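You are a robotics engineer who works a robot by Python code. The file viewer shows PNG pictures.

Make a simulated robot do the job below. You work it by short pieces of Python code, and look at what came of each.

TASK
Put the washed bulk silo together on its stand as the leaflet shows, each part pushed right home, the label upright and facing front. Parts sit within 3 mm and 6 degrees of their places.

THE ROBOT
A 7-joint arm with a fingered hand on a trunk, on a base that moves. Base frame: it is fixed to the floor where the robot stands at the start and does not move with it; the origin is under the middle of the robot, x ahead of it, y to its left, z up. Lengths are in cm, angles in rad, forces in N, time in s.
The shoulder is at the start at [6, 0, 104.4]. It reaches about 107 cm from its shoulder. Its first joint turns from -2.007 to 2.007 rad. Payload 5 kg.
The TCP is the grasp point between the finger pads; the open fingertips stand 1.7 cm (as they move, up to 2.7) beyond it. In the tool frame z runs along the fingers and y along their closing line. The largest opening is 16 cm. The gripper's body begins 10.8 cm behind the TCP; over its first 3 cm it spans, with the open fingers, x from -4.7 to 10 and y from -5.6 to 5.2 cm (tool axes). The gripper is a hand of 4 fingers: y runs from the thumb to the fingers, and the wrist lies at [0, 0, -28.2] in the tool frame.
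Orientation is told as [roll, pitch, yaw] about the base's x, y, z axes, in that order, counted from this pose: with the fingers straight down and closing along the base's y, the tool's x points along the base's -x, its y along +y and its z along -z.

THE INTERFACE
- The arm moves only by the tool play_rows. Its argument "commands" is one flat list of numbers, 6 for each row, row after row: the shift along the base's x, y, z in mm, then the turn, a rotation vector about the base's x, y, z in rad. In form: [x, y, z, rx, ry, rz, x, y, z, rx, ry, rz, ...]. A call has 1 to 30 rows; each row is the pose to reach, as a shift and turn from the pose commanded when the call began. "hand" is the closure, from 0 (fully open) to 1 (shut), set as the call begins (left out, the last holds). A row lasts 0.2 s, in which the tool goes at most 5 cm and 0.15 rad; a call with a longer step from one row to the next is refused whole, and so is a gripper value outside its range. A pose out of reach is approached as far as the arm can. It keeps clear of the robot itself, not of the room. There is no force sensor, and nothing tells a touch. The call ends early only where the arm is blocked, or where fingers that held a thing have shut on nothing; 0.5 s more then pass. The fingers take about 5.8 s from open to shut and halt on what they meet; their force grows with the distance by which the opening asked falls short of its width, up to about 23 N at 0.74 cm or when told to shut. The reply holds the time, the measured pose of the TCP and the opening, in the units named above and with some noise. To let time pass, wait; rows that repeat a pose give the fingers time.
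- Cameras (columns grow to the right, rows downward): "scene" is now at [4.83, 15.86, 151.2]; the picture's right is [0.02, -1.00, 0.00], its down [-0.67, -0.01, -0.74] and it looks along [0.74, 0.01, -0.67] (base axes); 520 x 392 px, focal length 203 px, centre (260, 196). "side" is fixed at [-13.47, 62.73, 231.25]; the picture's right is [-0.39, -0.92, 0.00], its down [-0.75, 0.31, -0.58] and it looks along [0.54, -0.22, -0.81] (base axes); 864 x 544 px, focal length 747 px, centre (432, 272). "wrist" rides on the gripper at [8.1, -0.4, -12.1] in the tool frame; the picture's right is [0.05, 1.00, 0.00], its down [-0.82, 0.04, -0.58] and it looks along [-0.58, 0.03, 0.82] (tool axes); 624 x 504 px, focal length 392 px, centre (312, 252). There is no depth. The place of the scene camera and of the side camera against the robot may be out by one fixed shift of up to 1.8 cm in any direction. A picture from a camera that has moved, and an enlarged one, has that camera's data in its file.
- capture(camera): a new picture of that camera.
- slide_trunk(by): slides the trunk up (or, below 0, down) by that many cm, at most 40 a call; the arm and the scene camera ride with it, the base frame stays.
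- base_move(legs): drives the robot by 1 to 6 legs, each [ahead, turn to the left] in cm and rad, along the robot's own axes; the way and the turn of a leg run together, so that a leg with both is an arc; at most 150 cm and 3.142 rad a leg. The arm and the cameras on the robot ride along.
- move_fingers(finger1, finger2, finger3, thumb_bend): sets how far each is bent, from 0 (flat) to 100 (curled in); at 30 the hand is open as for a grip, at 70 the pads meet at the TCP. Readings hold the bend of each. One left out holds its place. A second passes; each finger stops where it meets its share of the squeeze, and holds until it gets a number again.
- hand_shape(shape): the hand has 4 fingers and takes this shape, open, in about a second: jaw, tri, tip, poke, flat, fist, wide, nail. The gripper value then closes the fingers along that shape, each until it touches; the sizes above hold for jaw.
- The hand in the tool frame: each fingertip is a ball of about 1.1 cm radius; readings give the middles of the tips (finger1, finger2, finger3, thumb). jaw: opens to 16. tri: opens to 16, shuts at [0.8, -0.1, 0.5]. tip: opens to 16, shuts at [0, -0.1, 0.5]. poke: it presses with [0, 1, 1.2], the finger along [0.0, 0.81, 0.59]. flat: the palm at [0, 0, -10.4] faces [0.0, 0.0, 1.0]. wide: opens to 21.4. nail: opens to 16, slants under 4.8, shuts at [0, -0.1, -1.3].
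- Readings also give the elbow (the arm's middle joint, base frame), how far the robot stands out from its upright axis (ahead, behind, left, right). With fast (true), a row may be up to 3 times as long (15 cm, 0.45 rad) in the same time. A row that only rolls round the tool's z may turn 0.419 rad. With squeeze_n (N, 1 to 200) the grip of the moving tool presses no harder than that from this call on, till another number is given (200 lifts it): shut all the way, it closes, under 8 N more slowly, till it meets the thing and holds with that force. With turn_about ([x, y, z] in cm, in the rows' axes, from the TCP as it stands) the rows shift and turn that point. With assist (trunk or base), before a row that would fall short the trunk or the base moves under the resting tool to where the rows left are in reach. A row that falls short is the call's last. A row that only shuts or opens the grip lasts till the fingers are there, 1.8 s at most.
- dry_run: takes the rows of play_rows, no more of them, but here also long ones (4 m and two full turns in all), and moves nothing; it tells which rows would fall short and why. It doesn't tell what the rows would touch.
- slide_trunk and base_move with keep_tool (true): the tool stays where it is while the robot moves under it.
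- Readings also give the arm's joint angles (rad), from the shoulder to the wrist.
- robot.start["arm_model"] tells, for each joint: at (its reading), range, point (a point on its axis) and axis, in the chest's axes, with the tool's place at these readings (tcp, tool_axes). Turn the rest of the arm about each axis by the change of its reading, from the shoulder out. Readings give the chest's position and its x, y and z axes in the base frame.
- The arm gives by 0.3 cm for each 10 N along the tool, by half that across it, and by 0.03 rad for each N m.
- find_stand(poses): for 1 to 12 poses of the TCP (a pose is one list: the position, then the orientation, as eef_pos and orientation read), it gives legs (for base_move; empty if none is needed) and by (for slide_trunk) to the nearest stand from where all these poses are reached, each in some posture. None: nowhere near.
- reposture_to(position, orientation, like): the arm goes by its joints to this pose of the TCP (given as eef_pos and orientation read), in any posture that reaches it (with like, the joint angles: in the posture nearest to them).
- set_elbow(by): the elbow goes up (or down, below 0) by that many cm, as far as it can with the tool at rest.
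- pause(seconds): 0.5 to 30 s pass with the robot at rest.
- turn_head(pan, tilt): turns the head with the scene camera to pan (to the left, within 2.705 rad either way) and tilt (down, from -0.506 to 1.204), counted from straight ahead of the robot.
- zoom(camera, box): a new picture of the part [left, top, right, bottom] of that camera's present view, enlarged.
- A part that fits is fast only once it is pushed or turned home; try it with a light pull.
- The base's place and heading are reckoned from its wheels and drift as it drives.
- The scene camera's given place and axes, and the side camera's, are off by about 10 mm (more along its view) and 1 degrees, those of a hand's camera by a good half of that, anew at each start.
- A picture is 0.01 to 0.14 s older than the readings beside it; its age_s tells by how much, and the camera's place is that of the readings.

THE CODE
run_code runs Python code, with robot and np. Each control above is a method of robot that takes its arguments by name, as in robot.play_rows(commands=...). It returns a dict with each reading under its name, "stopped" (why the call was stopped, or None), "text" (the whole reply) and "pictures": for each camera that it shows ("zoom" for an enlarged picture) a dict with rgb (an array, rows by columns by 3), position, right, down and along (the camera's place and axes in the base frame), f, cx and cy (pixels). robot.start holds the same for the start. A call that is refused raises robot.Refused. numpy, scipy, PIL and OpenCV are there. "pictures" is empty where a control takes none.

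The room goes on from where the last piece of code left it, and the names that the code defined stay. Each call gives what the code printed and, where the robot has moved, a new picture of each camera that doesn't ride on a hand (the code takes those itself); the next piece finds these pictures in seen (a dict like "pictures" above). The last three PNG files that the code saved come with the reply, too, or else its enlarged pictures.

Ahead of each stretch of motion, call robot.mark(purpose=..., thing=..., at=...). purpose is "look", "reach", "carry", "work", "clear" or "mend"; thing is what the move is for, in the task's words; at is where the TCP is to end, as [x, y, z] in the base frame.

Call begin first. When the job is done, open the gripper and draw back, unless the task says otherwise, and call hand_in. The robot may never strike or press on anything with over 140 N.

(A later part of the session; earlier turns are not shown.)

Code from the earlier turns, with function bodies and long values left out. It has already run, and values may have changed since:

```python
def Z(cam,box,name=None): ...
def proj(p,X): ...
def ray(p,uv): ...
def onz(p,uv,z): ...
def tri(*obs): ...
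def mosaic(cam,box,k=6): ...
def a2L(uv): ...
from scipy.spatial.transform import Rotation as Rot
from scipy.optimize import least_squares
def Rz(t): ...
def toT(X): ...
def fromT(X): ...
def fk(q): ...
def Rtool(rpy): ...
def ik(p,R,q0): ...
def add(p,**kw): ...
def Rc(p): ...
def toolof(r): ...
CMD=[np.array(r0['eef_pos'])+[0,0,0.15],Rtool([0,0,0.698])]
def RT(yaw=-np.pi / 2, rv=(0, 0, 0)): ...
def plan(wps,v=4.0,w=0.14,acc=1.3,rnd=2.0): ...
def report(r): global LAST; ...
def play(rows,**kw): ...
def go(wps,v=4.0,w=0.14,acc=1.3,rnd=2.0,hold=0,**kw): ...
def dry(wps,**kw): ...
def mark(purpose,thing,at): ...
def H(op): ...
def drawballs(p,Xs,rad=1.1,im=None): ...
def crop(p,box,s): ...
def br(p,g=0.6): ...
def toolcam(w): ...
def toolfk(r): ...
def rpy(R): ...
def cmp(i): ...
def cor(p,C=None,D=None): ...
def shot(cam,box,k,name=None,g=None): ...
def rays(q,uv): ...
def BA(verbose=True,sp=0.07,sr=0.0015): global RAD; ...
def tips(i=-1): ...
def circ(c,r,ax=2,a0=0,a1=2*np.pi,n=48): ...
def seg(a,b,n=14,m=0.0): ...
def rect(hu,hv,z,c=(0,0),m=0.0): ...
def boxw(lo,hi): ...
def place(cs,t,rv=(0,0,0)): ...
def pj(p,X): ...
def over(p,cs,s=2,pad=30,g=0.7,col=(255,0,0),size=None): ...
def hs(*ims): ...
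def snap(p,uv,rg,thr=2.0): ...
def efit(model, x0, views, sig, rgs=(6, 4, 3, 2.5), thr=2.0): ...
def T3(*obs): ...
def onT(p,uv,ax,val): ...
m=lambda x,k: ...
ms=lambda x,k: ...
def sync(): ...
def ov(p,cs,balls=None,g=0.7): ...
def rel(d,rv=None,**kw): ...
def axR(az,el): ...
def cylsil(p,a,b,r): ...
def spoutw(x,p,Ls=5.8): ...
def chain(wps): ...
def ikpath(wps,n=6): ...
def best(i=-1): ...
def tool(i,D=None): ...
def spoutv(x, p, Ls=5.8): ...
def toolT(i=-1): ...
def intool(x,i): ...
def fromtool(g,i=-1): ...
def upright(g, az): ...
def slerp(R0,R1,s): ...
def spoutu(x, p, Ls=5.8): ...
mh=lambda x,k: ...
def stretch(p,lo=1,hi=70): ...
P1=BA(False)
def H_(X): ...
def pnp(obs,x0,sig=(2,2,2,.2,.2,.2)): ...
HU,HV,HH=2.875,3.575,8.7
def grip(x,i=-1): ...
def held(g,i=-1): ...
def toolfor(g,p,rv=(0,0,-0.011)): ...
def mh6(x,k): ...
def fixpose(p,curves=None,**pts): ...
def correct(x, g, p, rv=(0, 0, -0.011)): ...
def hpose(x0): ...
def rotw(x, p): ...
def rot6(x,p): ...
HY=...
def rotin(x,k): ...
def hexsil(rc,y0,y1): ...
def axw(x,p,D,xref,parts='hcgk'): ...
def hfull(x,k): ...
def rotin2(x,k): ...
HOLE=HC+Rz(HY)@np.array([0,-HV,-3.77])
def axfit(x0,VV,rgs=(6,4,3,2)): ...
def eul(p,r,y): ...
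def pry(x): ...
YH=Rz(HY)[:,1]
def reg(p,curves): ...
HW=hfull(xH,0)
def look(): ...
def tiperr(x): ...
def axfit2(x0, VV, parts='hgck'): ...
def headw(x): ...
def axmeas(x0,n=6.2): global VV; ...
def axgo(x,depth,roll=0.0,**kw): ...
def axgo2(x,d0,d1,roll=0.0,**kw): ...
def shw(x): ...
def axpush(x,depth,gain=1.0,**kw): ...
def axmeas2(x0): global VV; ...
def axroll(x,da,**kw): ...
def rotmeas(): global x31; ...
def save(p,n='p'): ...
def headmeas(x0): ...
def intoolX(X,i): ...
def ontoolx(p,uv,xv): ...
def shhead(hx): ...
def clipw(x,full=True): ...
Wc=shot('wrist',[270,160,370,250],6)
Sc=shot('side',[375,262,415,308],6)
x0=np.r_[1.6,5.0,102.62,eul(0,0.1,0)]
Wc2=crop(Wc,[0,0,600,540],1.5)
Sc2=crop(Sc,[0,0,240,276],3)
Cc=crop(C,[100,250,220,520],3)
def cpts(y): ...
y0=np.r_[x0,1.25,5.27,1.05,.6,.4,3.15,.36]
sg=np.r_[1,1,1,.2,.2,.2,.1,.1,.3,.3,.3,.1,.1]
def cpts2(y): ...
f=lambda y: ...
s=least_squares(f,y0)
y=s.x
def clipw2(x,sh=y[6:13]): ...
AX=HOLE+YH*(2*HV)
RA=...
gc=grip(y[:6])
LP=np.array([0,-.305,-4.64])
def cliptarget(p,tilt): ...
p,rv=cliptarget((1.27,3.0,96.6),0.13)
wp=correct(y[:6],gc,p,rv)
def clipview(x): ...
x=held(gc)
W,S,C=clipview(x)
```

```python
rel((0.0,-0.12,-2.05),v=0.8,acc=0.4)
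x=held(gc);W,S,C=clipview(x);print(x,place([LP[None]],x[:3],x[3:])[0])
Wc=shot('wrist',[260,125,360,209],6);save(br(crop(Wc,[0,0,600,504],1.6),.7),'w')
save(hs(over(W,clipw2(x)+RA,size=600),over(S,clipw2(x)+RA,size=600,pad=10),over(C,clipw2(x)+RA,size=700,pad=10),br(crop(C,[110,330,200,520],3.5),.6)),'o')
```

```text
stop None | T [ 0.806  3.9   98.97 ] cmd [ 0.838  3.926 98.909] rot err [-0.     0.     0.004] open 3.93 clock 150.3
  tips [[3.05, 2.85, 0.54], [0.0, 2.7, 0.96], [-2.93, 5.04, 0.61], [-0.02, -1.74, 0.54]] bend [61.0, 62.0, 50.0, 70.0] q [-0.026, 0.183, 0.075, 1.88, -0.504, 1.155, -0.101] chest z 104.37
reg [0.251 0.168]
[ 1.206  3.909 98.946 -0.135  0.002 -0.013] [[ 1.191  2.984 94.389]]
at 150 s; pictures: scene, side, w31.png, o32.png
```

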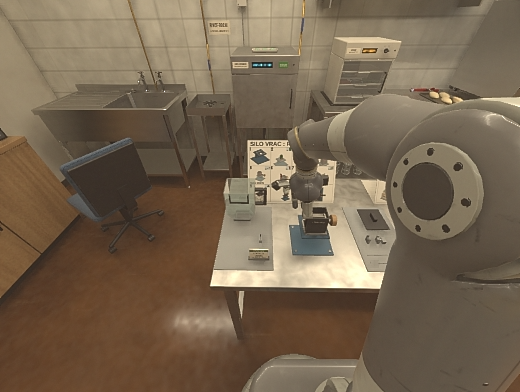

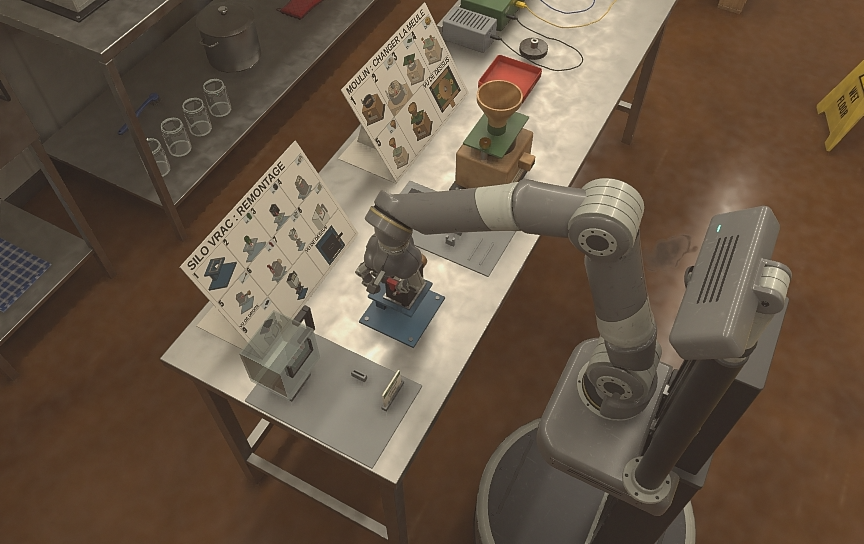

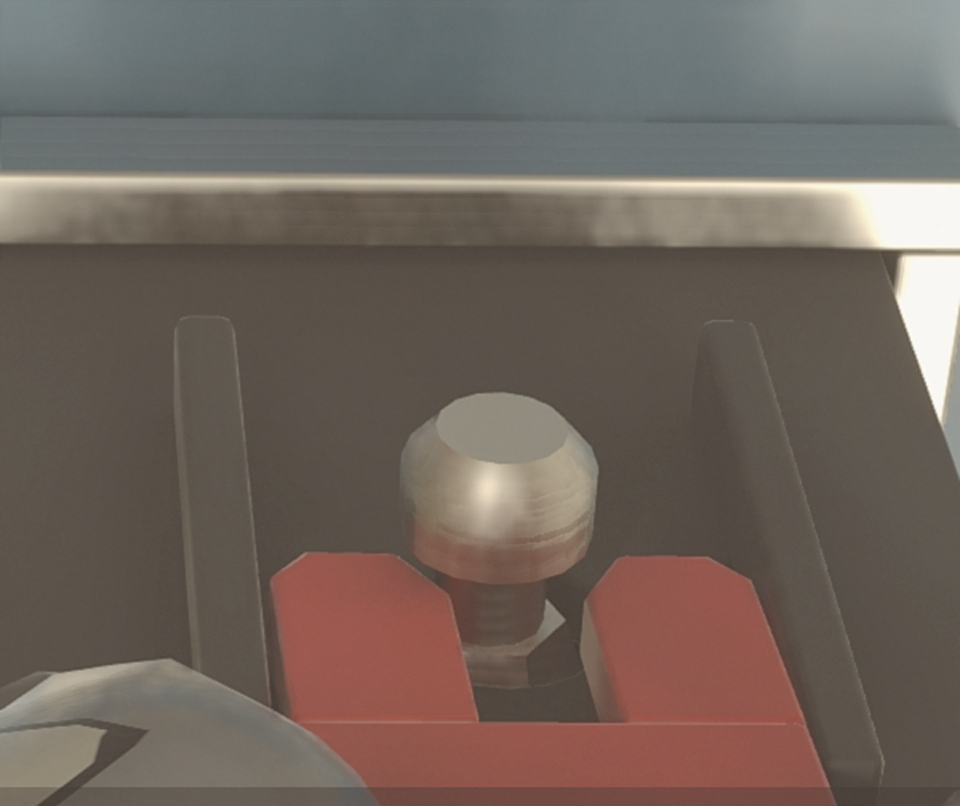

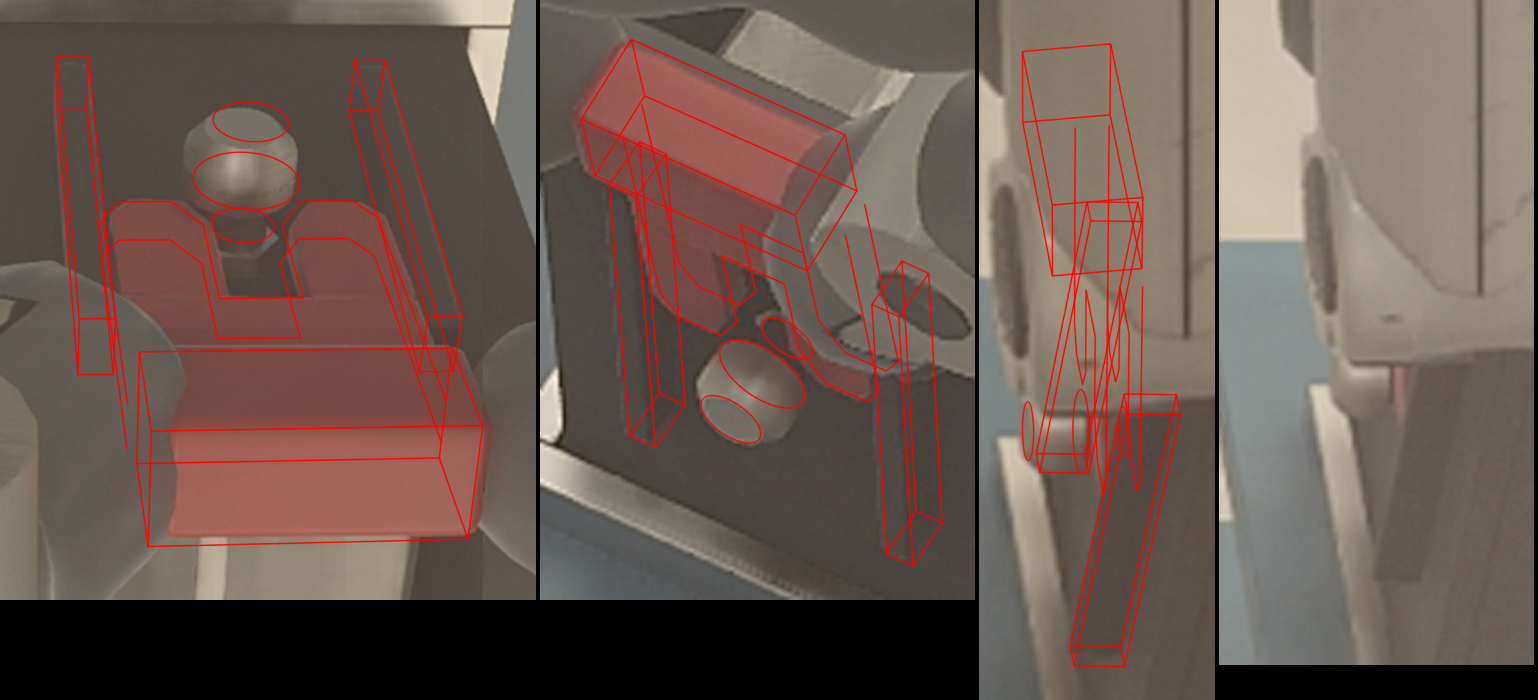

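```python
q=crop(Wc,[0,0,600,504],1.6)
print('head inner',onT(q,(497,583),2,94.087),'tip',onT(q,(502,428),2,93.587),'hex end',onT(q,(495,654),2,93.587+.37),onT(q,(565,620),2,93.587+.05))
zt=place([np.array([[0,-.11,-5.139],[0,-.11,-4.64],[0,-.11,-3.197]])],x[:3],x[3:])[0];print(zt)
print('tips',onT(q,(400,554),2,zt[0,2]),onT(q,(622,556),2,zt[0,2]));print('ch',onT(q,(452,598),2,zt[1,2]),onT(q,(588,600),2,zt[1,2]))
print('rails',onT(q,(233,318),1,3.16),onT(q,(703,322),1,3.16),onT(q,(883,763),1,3.16))
cmp(-1)
```

```text
head inner [ 1.202  3.072 94.087] tip [ 1.249  3.714 93.587] hex end [ 1.232  2.531 93.957] [ 1.654  2.53  93.637]
[[ 1.192  3.111 93.868]
 [ 1.193  3.177 94.363]
 [ 1.197  3.371 95.793]]
tips [ 0.701  3.121 93.868] [ 1.902  3.088 93.868]
ch [ 0.931  3.165 94.363] [ 1.653  3.139 94.363]
rails [-0.063  3.16  91.42 ] [ 2.679  3.16  91.508] [ 2.957  3.16  95.897]
-1 read [ 0.806  3.9   98.97 ] [0.117, -0.129, -1.594]
-1 cam  [ 0.841  3.861 98.833] [0.1171, -0.1327, -1.5934]
-1 fk   [ 0.86   3.93  98.892] [0.1185, -0.1307, -1.594]
[33.23, -2.01, 104.37] [[0.7666, 0.6422, 0.0], [-0.6422, 0.7666, -0.0001], [0.0, 0.0001, 1.0]]
at 150 s; pictures: none, as the robot has not moved
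```

```python
rel((-0.02,-0.17,-0.22),v=0.5,acc=0.3)
x=held(gc);print(x,place([LP[None]],x[:3],x[3:])[0])
Wc=shot('wrist',[260,125,360,209],6);q=crop(Wc,[0,0,600,504],1.6);save(br(q,.7),'w');cmp(-1)
```

```text
stop None | T [ 0.817  3.773 98.79 ] cmd [ 0.818  3.756 98.689] rot err [-0.002  0.001  0.004] open 3.93 clock 151.2
  tips [[3.05, 2.85, 0.54], [-0.02, 2.81, 0.94], [-2.93, 5.04, 0.61], [0.01, -1.6, 0.44]] bend [61.0, 61.0, 50.0, 69.0] q [-0.024, 0.187, 0.073, 1.88, -0.503, 1.154, -0.103] chest z 104.39
[ 1.157  3.779 98.765 -0.135  0.003 -0.012] [[ 1.134  2.853 94.208]]
-1 read [ 0.817  3.773 98.79 ] [0.116, -0.131, -1.593]
-1 cam  [ 0.795  3.797 98.636] [0.1161, -0.1312, -1.5925]
-1 fk   [ 0.769  3.754 98.721] [0.1152, -0.1308, -1.5953]
[33.16, -2.07, 104.39] [[0.7665, 0.6423, 0.0002], [-0.6423, 0.7665, -0.0002], [-0.0003, 0.0, 1.0]]
at 151 s; pictures: scene, side, w33.png
```

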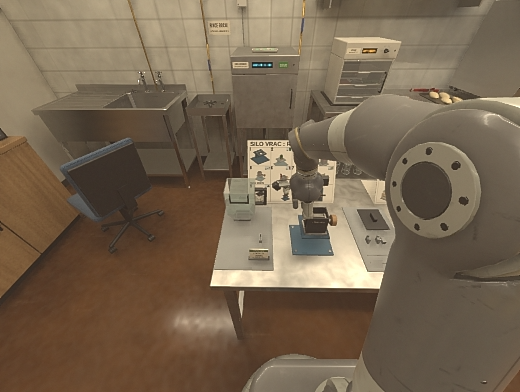

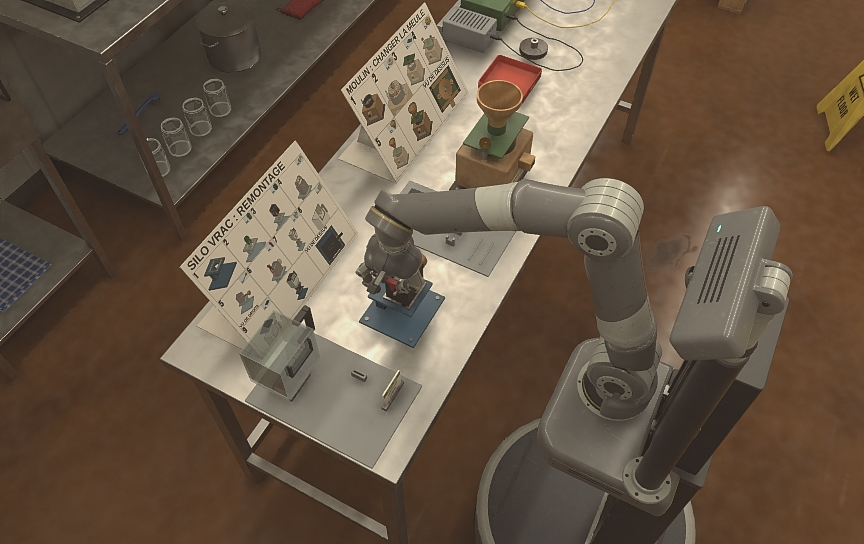

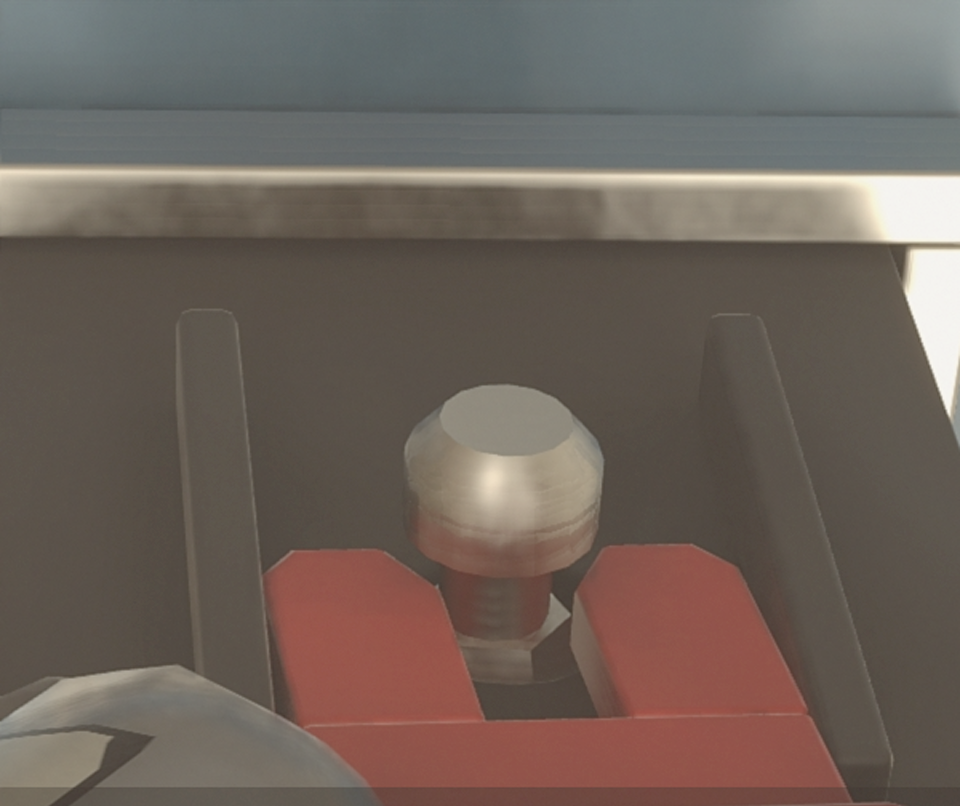

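```python
print('head inner',onT(q,(502,577),2,94.087),'tip',onT(q,(506,420),2,93.587),'hex end',onT(q,(497,649),2,93.587+.37),onT(q,(570,615),2,93.587+.05))
zt=place([np.array([[0,-.11,-5.139],[0,-.11,-4.64],[0,-.11,-3.197]])],x[:3],x[3:])[0];print(zt)
print('tips',onT(q,(386,549),2,zt[0,2]),onT(q,(606,546),2,zt[0,2]));print('ch',onT(q,(440,592),2,zt[1,2]),onT(q,(579,592),2,zt[1,2]))
W,S,C=clipview(x)
Ww=shot('wrist',[220,150,420,290],4.5)
save(ov(Ww,clipw2(x),balls=[1,3]),'w');save(hs(br(crop(S,[60,120,260,330],3.5),.6),br(crop(C,[100,300,260,520],3.5),.6)),'s')
print([toT(t) for t in tips()])
```

```text
head inner [ 1.145  3.097 94.087] tip [ 1.186  3.74  93.587] hex end [ 1.159  2.556 93.957] [ 1.593  2.552 93.637]
[[ 1.135  2.98  93.687]
 [ 1.137  3.047 94.182]
 [ 1.142  3.24  95.612]]
tips [ 0.567  3.022 93.687] [ 1.752  3.022 93.687]
ch [ 0.81   3.072 94.182] [ 1.545  3.059 94.182]
reg [0.172 0.035]
[array([ 3.727,  6.701, 98.146]), array([ 3.662,  3.605, 98.148]), array([ 5.775,  0.748, 99.109]), array([-0.774,  3.735, 98.132])]
at 151 s; pictures: w34.png, s35.png
```

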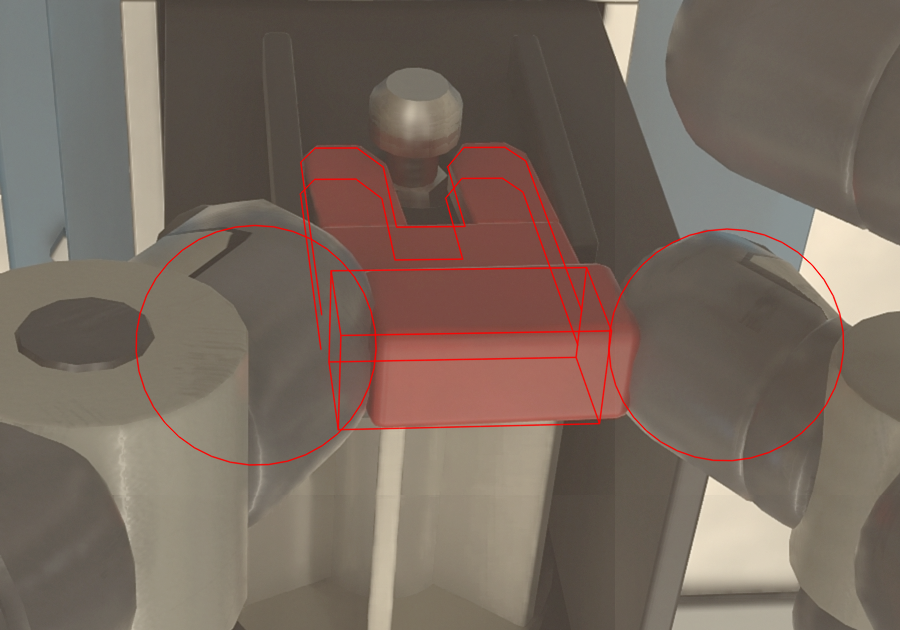

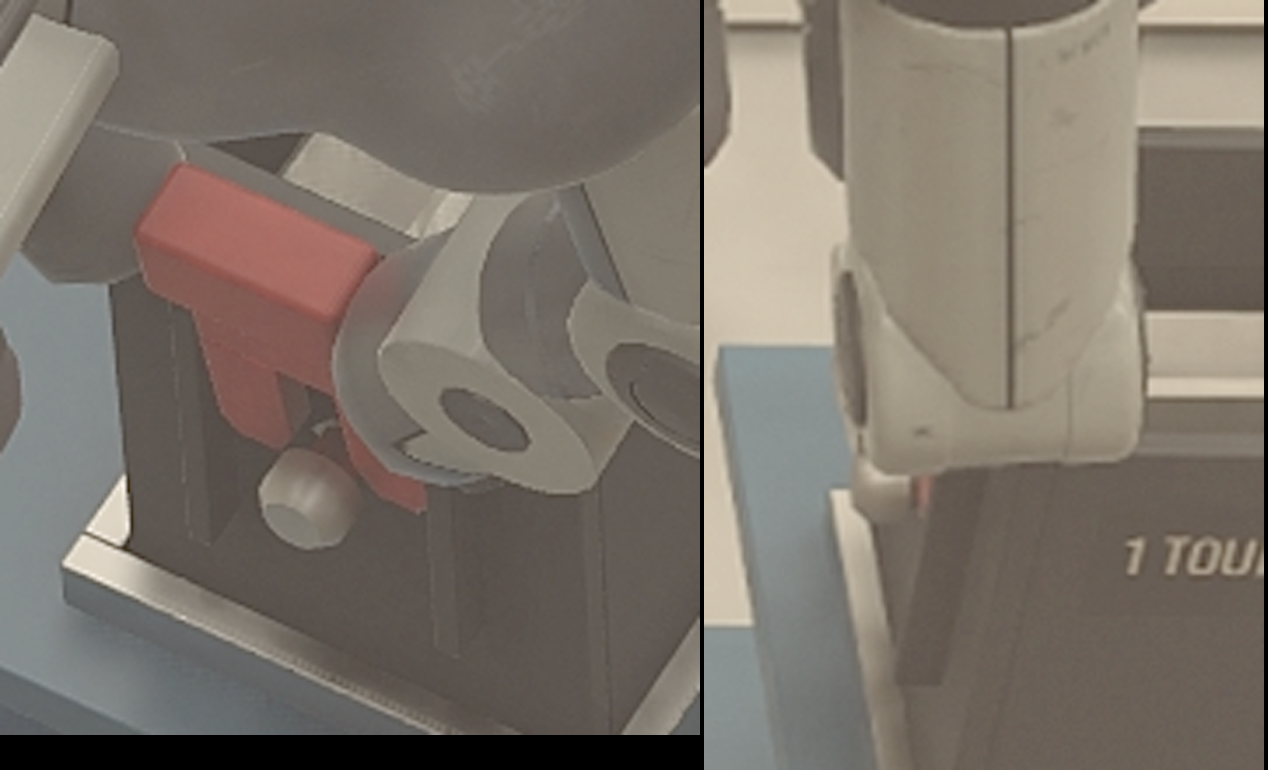

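```python
mark('work','red clip',(0.6,3.85,98.1))
rv=np.array([-0.035,-0.045,0]);piv=np.array([1.2,2.9,94.2]);t=toolT()[0]
d=piv+Rot.from_rotvec(rv).apply(t-piv)-t+np.array([0.03,-0.09,-0.62]);print(d)
rel(d,rv,v=0.35,w=0.025,acc=0.25)
x=held(gc);print(x,place([LP[None]],x[:3],x[3:])[0])
W,S,C=clipview(x)
Ww=shot('wrist',[220,130,420,290],4.5)
save(br(Ww,.7),'w');save(hs(br(crop(S,[60,120,260,330],3.5),.6),br(crop(C,[100,300,260,520],3.5),.6)),'s')
print([toT(t) for t in tips()])
```

```text
[-0.173  0.068 -0.677]
stop None | T [ 0.523  3.966 98.   ] cmd [ 0.644  3.825 98.011] rot err [0.004 0.002 0.   ] open 3.81 clock 152.2
  tips [[3.05, 2.85, 0.54], [0.01, 2.81, 1.07], [-2.93, 5.04, 0.61], [-0.05, -1.49, 0.44]] bend [61.0, 60.0, 50.0, 70.0] q [-0.045, 0.164, 0.073, 1.936, -0.529, 1.073, -0.014] chest z 104.39
[ 0.884  3.903 98.05  -0.162 -0.042 -0.02 ] [[ 1.061  2.851 93.525]]
reg [-0.033 -0.142]
[array([ 3.494,  6.797, 97.466]), array([ 3.435,  3.712, 97.421]), array([ 5.465,  0.865, 98.687]), array([-0.911,  3.789, 97.359])]
at 152 s; pictures: scene, side, w36.png, s37.png
```

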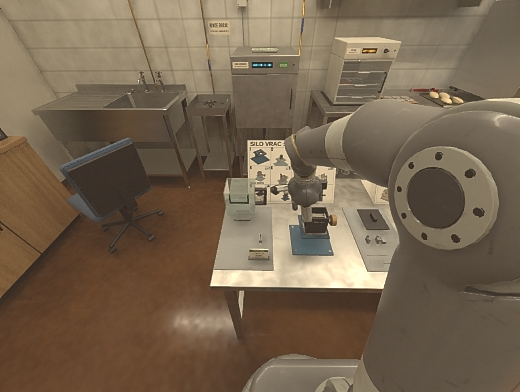

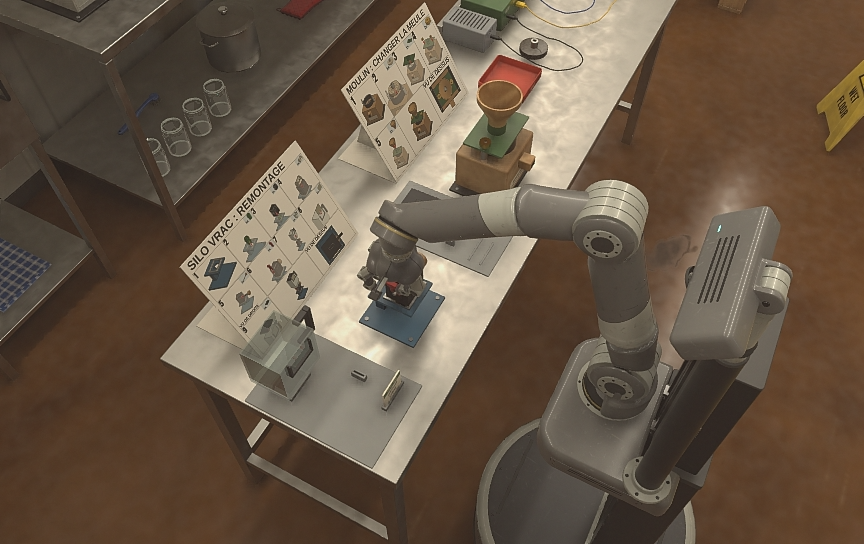

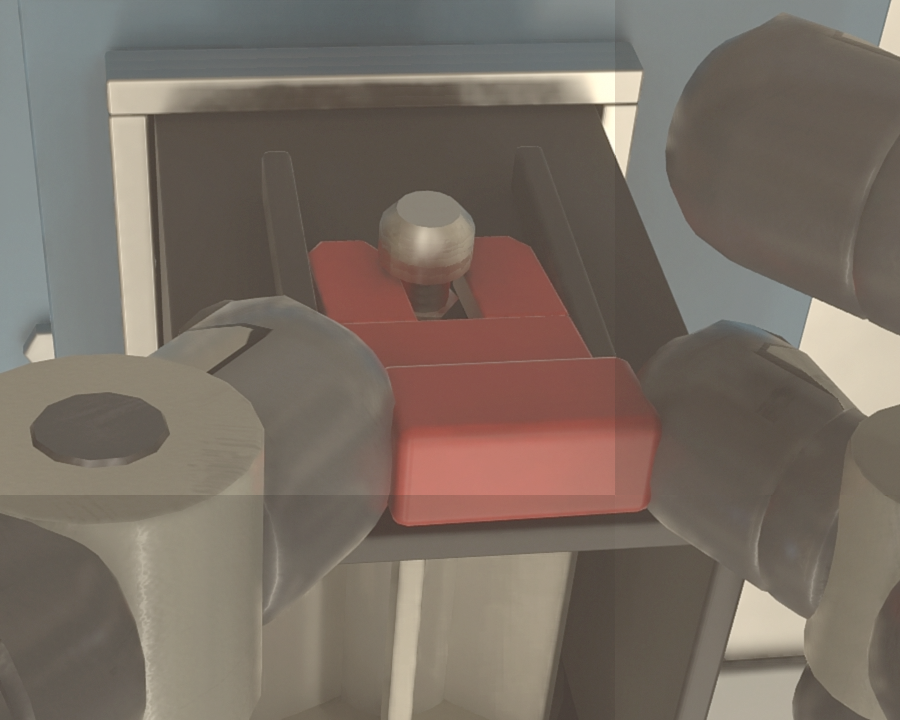

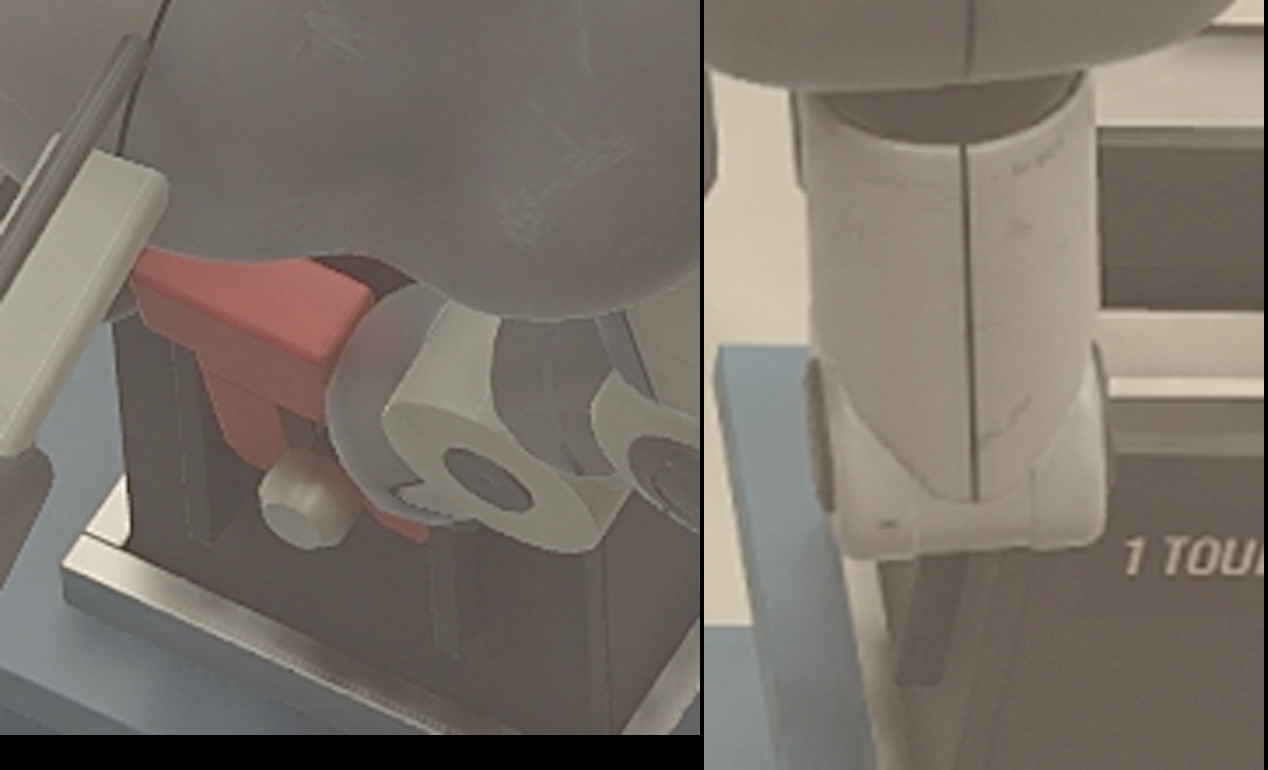

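```python
report(robot.move_fingers(finger2=57,thumb_bend=65))
W,S,C=clipview(x)
Ww=shot('wrist',[220,130,420,290],4.5)
save(br(Ww,.7),'w');save(hs(br(crop(S,[60,120,260,330],3.5),.6),br(crop(C,[100,300,260,520],3.5),.6)),'s')
print([toT(t) for t in tips()])
```

```text
stop None | T [ 0.73   3.949 97.92 ] cmd [ 0.644  3.825 98.011] rot err [0.004 0.002 0.   ] open 4.82 clock 153.5
  tips [[3.05, 2.85, 0.54], [0.06, 3.55, 1.02], [-2.93, 5.04, 0.61], [0.02, -2.72, 0.39]] bend [61.0, 57.0, 50.0, 63.0] q [-0.045, 0.166, 0.073, 1.936, -0.529, 1.072, -0.014] chest z 104.39
reg [0.131 0.098]
[array([ 3.583,  6.779, 97.428]), array([ 4.249,  3.745, 97.54 ]), array([ 5.556,  0.847, 98.645]), array([-2.04 ,  3.858, 97.163])]
at 153 s; pictures: scene, side, w38.png, s39.png
```

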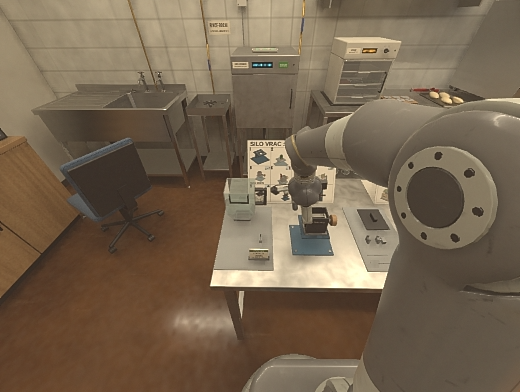

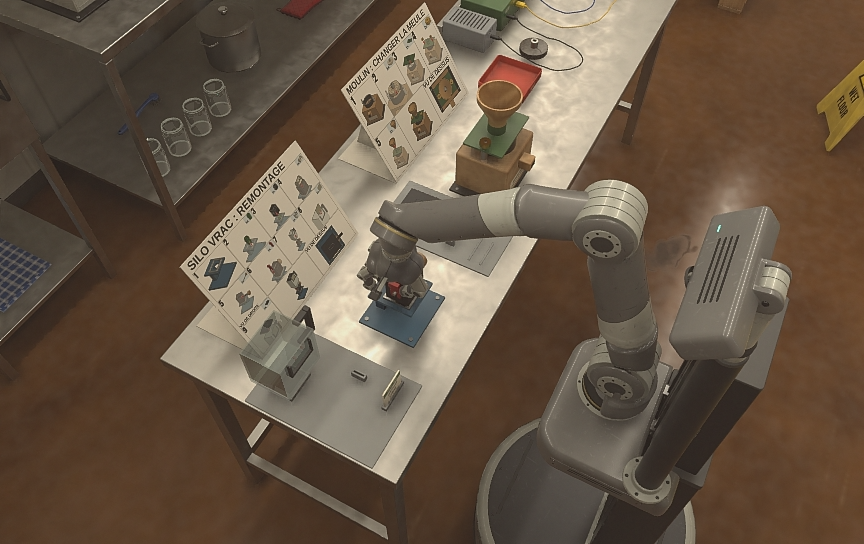

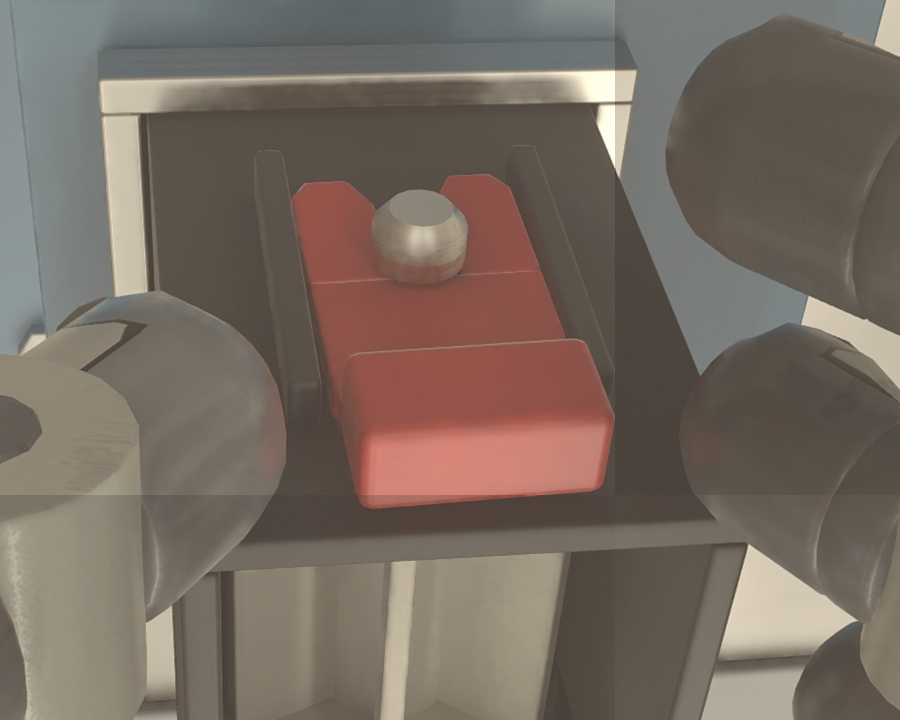

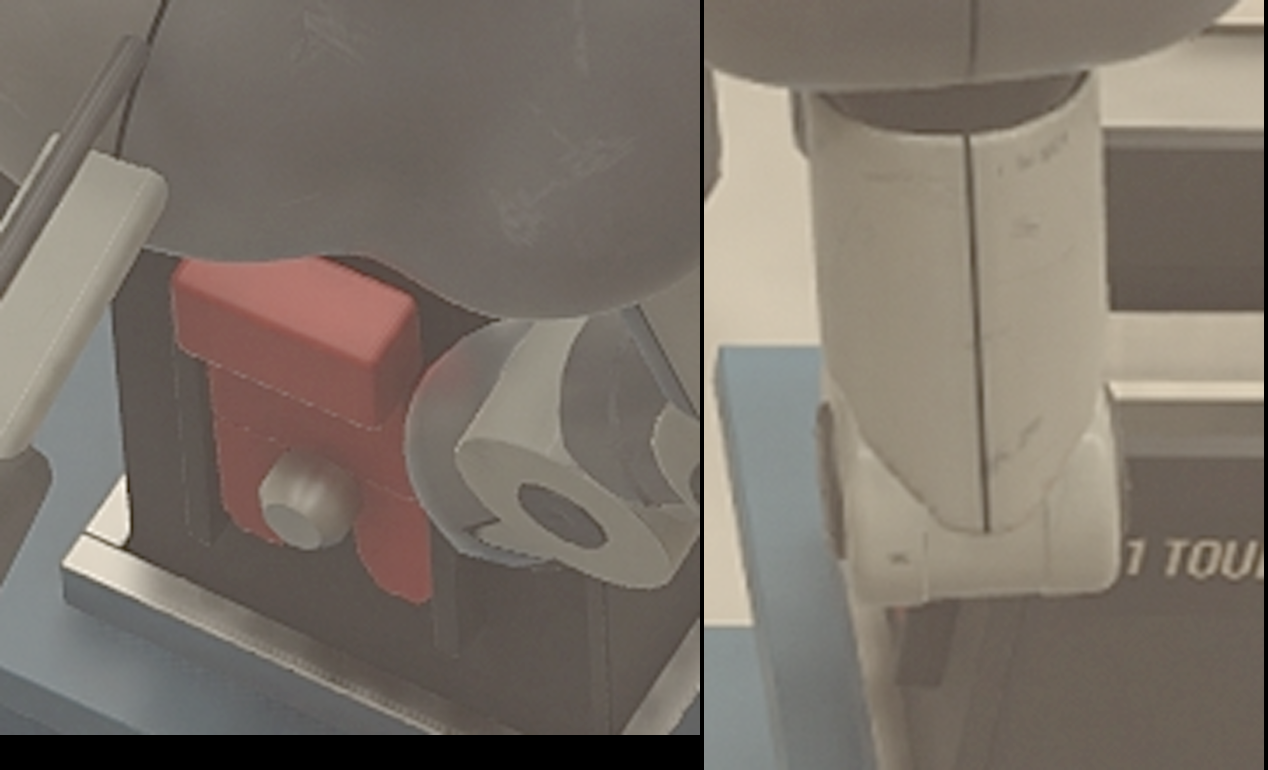

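```python
print('head inner',onT(Ww,(420,283),2,94.087),'tip',onT(Ww,(420,208),2,93.587),'HBL',onT(Ww,(748,543),2,97.357))
S2=crop(S,[60,120,260,330],3.5)
bw,ht,to,ti,ch,st,sw=y[6:13]
obs=[(Ww,(-to,-.11,-ht),(303,183)),(Ww,(-ti,-.11,-ht),(346,181)),(Ww,(ti,-.11,-ht),(447,176)),(Ww,(to,-.11,-ht),(491,174)),(Ww,(-bw,-.11,-st),(313,284)),(Ww,(bw,-.11,-st),(542,270)),
(Ww,(1.215,.5,-1.17),(586,339)),(Ww,(-1.215,.5,-1.17),(345,354)),(Ww,(1.215,.5,0),(615,406)),(Ww,(-1.215,.5,0),(362,425)),(Ww,(1.215,-.5,0),(603,490)),(Ww,(-1.215,-.5,0),(358,509)),
(S2,(1.215,.5,0),(171,289)),(S2,(-1.215,.5,0),(376,369)),(S2,(-1.215,-.5,0),(419,297)),(S2,(1.215,.5,-1.17),(175,350)),(S2,(-1.215,.5,-1.17),(378,432)),(S2,(-to,-.11,-ht),(421,605)),(S2,(-ti,-.11,-ht),(384,591))]
xk=pnp(obs,np.r_[1.3,3.5,97.3,eul(-.1,0,HY)])
print(place([np.array([[0,-.305,-st],[0,-.305,-ht]])],xk[:3],xk[3:])[0])
save(hs(over(Ww,clipw2(xk)+RA,size=700),over(S,clipw2(xk)+RA,size=700,pad=10)),'o')
```

```text
head inner [ 1.111  3.119 94.087] tip [ 1.153  3.751 93.587] HBL [ 4.088  2.049 97.357]
pnp [ 1.254  3.463 97.435 -0.008  0.028 -0.001] rms 2.59
[[ 1.164  3.134 94.241]
 [ 1.109  3.119 92.301]]
at 153 s; pictures: o40.png
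```

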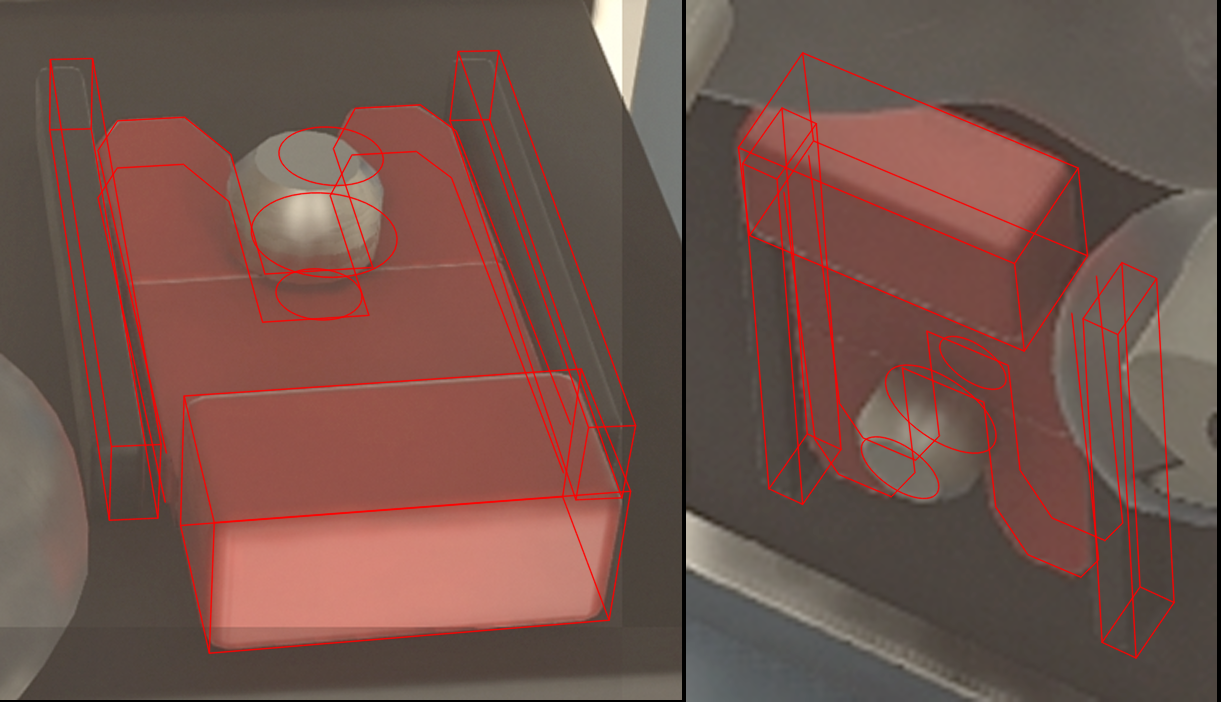

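```python
print({k:toT(v) for k,v in P1.items() if k[:3] in('rim','HFL','HBL','HFR','HBR')})
fixpose(Ww,None,rimFL=(100,80),rimBL=(637,70))
print('head inner',onT(Ww,(420,283),2,94.087),'tip',onT(Ww,(420,208),2,93.587),'wall',onT(Ww,(500,528),2,97.357),onT(Ww,(500,555),2,97.357))
def fit_clip(obs,vv=2.93):
    def f(x): return np.concatenate([(pj(p,place([np.array([X],float)],x[:3],x[3:])[0])[0]-uv)/3 for p,X,uv in obs]+[[(place([np.array([[0,-.305,-3.5]])],x[:3],x[3:])[0][0,1]-vv)/.005]])
    s=least_squares(f,xk);print(s.x,np.sqrt(np.mean(s.fun**2)),place([np.array([[0,-.305,-st],[0,-.305,-ht]])],s.x[:3],s.x[3:])[0]);return s.x
xk=pnp(obs,xk);xk=fit_clip(obs)
```

```text
{'rimBL': array([ 4.744,  3.077, 89.549]), 'rimBR': array([ 4.636, -5.164, 89.55 ]), 'rimFL': array([-2.187,  3.131, 89.542]), 'rimFR': array([-2.244, -5.1  , 89.529]), 'HFR': array([-1.654, -4.526, 97.36 ]), 'HFL': array([-1.525,  2.623, 97.36 ]), 'HBL': array([ 4.224,  2.52 , 97.36 ]), 'HBR': array([ 4.095, -4.629, 97.36 ])}
pose fix [ 0.019  0.085  0.062 -0.     0.     0.001] rms 0.53
head inner [ 1.191  3.128 94.087] tip [ 1.232  3.764 93.587] wall [ 1.543  2.492 97.357] [ 1.575  2.113 97.357]
pnp [ 1.346  3.356 97.289 -0.003  0.028  0.002] rms 2.03
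[ 1.389  3.242 97.138 -0.002  0.03  -0.002] 0.8742620835714993 [[ 1.294  2.933 93.942]
 [ 1.237  2.93  92.002]]
at 153 s; pictures: none, as the robot has not moved
```

```python
S0=shot('side',[370,250,440,330],6)
f2=toT(tips()[1]);c0=toT(CMD[0]);d=np.array([1.4,3.42,98.45])-f2
mark('work','red clip',c0+d+(0,0,-1.0))
go([c0+(-0.2,0.05,1.3),c0+d+(0,0,0.4),c0+d],v=1.2,acc=0.6,rnd=0.5,squeeze_n=200)
print([toT(t) for t in tips()])
Ww=shot('wrist',[260,130,500,320],3.8);S=shot('side',[370,250,440,330],6)
save(ov(Ww,clipw2(xk),balls=[1]),'w');save(hs(br(crop(S0,[60,120,260,330],3.5),.6),br(crop(S,[60,120,260,330],3.5),.6)),'s')
```

```text
stop None | T [-2.402  3.488 98.71 ] cmd [-2.273  3.443 98.86 ] rot err [0.004 0.002 0.   ] open 4.46 clock 155.1
  tips [[3.05, 2.85, 0.54], [0.02, 3.84, 0.71], [-2.93, 5.04, 0.61], [0.01, -2.31, 0.38]] bend [61.0, 56.0, 50.0, 65.0] q [-0.042, 0.084, 0.073, 2.018, -0.52, 1.07, -0.019] chest z 104.39
[array([ 0.521,  6.38 , 98.152]), array([ 1.423,  3.354, 98.619]), array([ 2.493,  0.448, 99.371]), array([-4.7  ,  3.447, 97.96 ])]
at 155 s; pictures: scene, side, w41.png, s42.png
```

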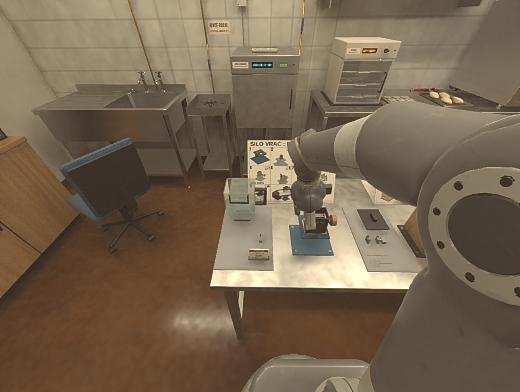

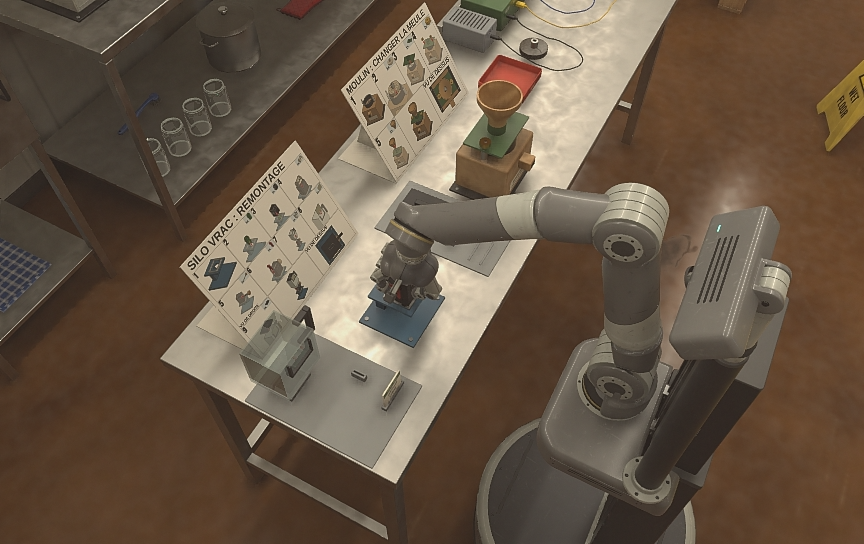

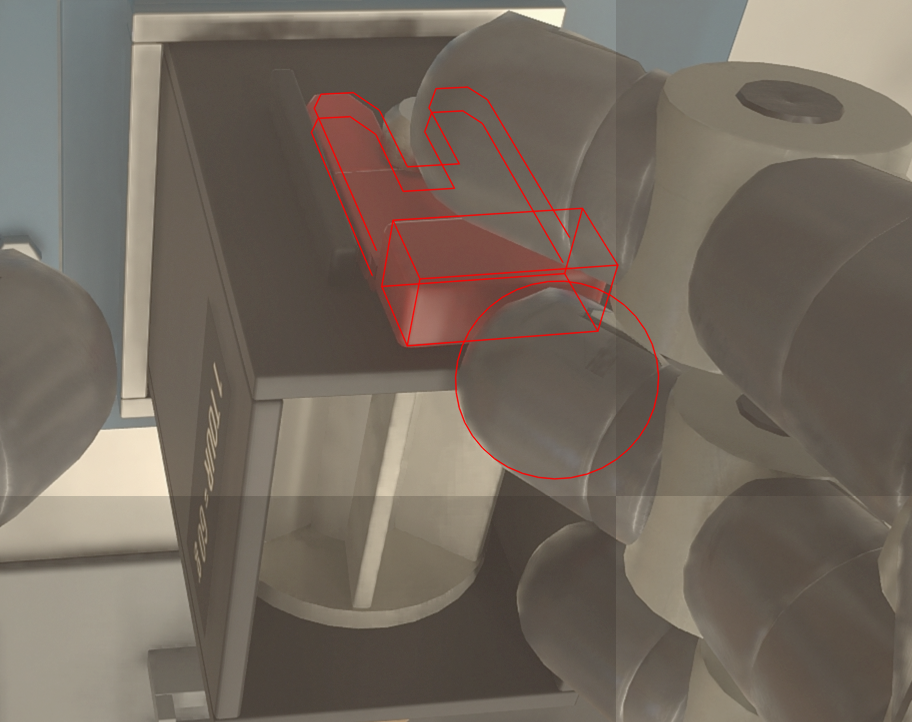

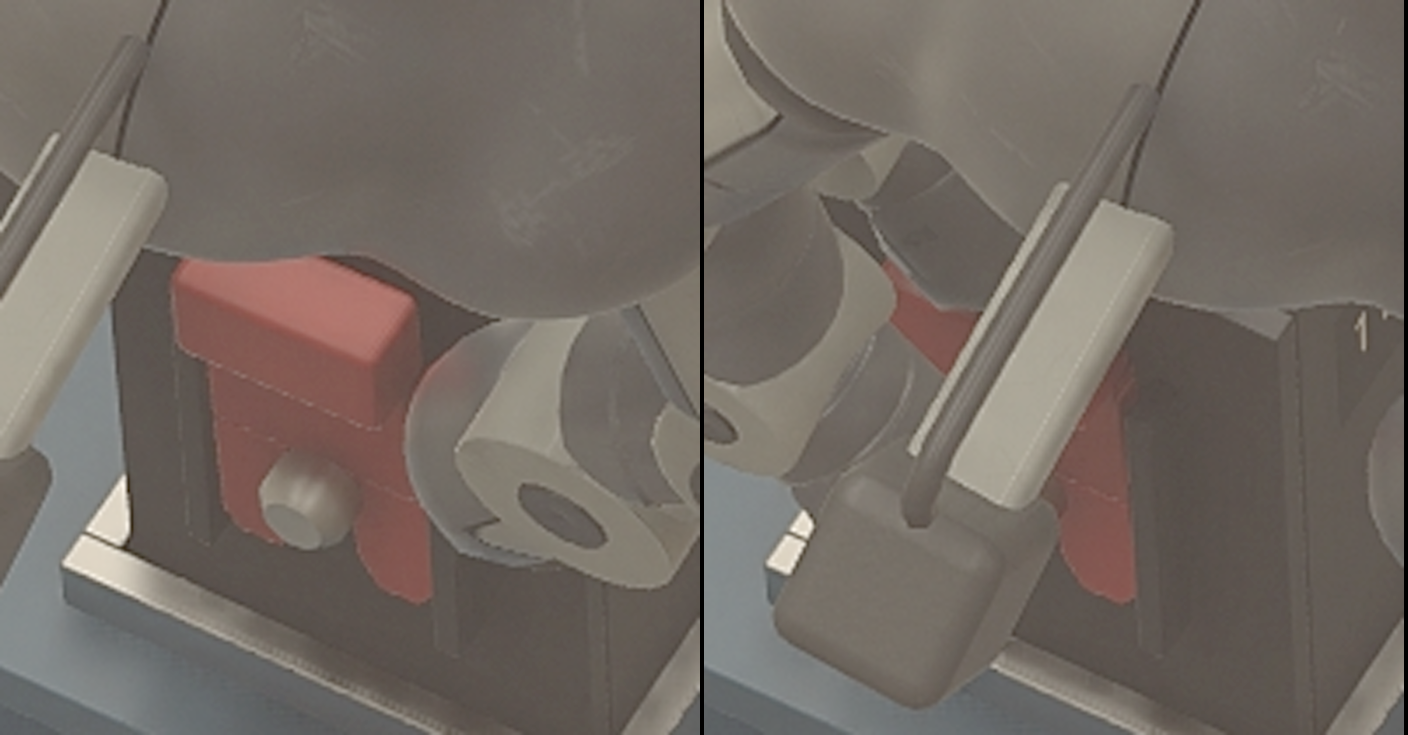

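```python
rel((-0.05,0.06,-1.25),v=0.4,acc=0.3,hold=1)
print([toT(t) for t in tips()])
Ww=shot('wrist',[260,130,500,320],3.8);S1=shot('side',[370,250,440,330],6)
save(ov(Ww,clipw2(xk),balls=[1]),'w');save(hs(br(crop(S,[60,120,260,330],3.5),.6),br(crop(S1,[60,120,260,330],3.5),.6)),'s');cmp(-1)
```

```text
stop None | T [-2.227  3.525 98.41 ] cmd [-2.323  3.503 97.61 ] rot err [-0.002 -0.028  0.004] open 4.46 clock 156.8
  tips [[3.05, 2.85, 0.54], [-0.03, 3.71, 0.64], [-2.93, 5.04, 0.61], [0.01, -2.31, 0.38]] bend [61.0, 57.0, 50.0, 65.0] q [-0.047, 0.079, 0.073, 2.037, -0.531, 1.028, 0.017] chest z 104.4
[array([ 0.72 ,  6.389, 97.956]), array([ 1.473,  3.332, 98.525]), array([ 2.671,  0.473, 99.279]), array([-4.487,  3.441, 97.644])]
-1 read [-2.227  3.525 98.41 ] [0.192, -0.163, -1.605]
-1 cam  [-2.215  3.525 98.416] [0.1919, -0.166, -1.6074]
-1 fk   [-2.32   3.433 98.413] [0.1888, -0.1655, -1.6081]
[33.11, -2.12, 104.4] [[0.7666, 0.6422, 0.0009], [-0.6422, 0.7666, -0.0001], [-0.0008, -0.0005, 1.0]]
at 157 s; pictures: scene, side, w43.png, s44.png
```

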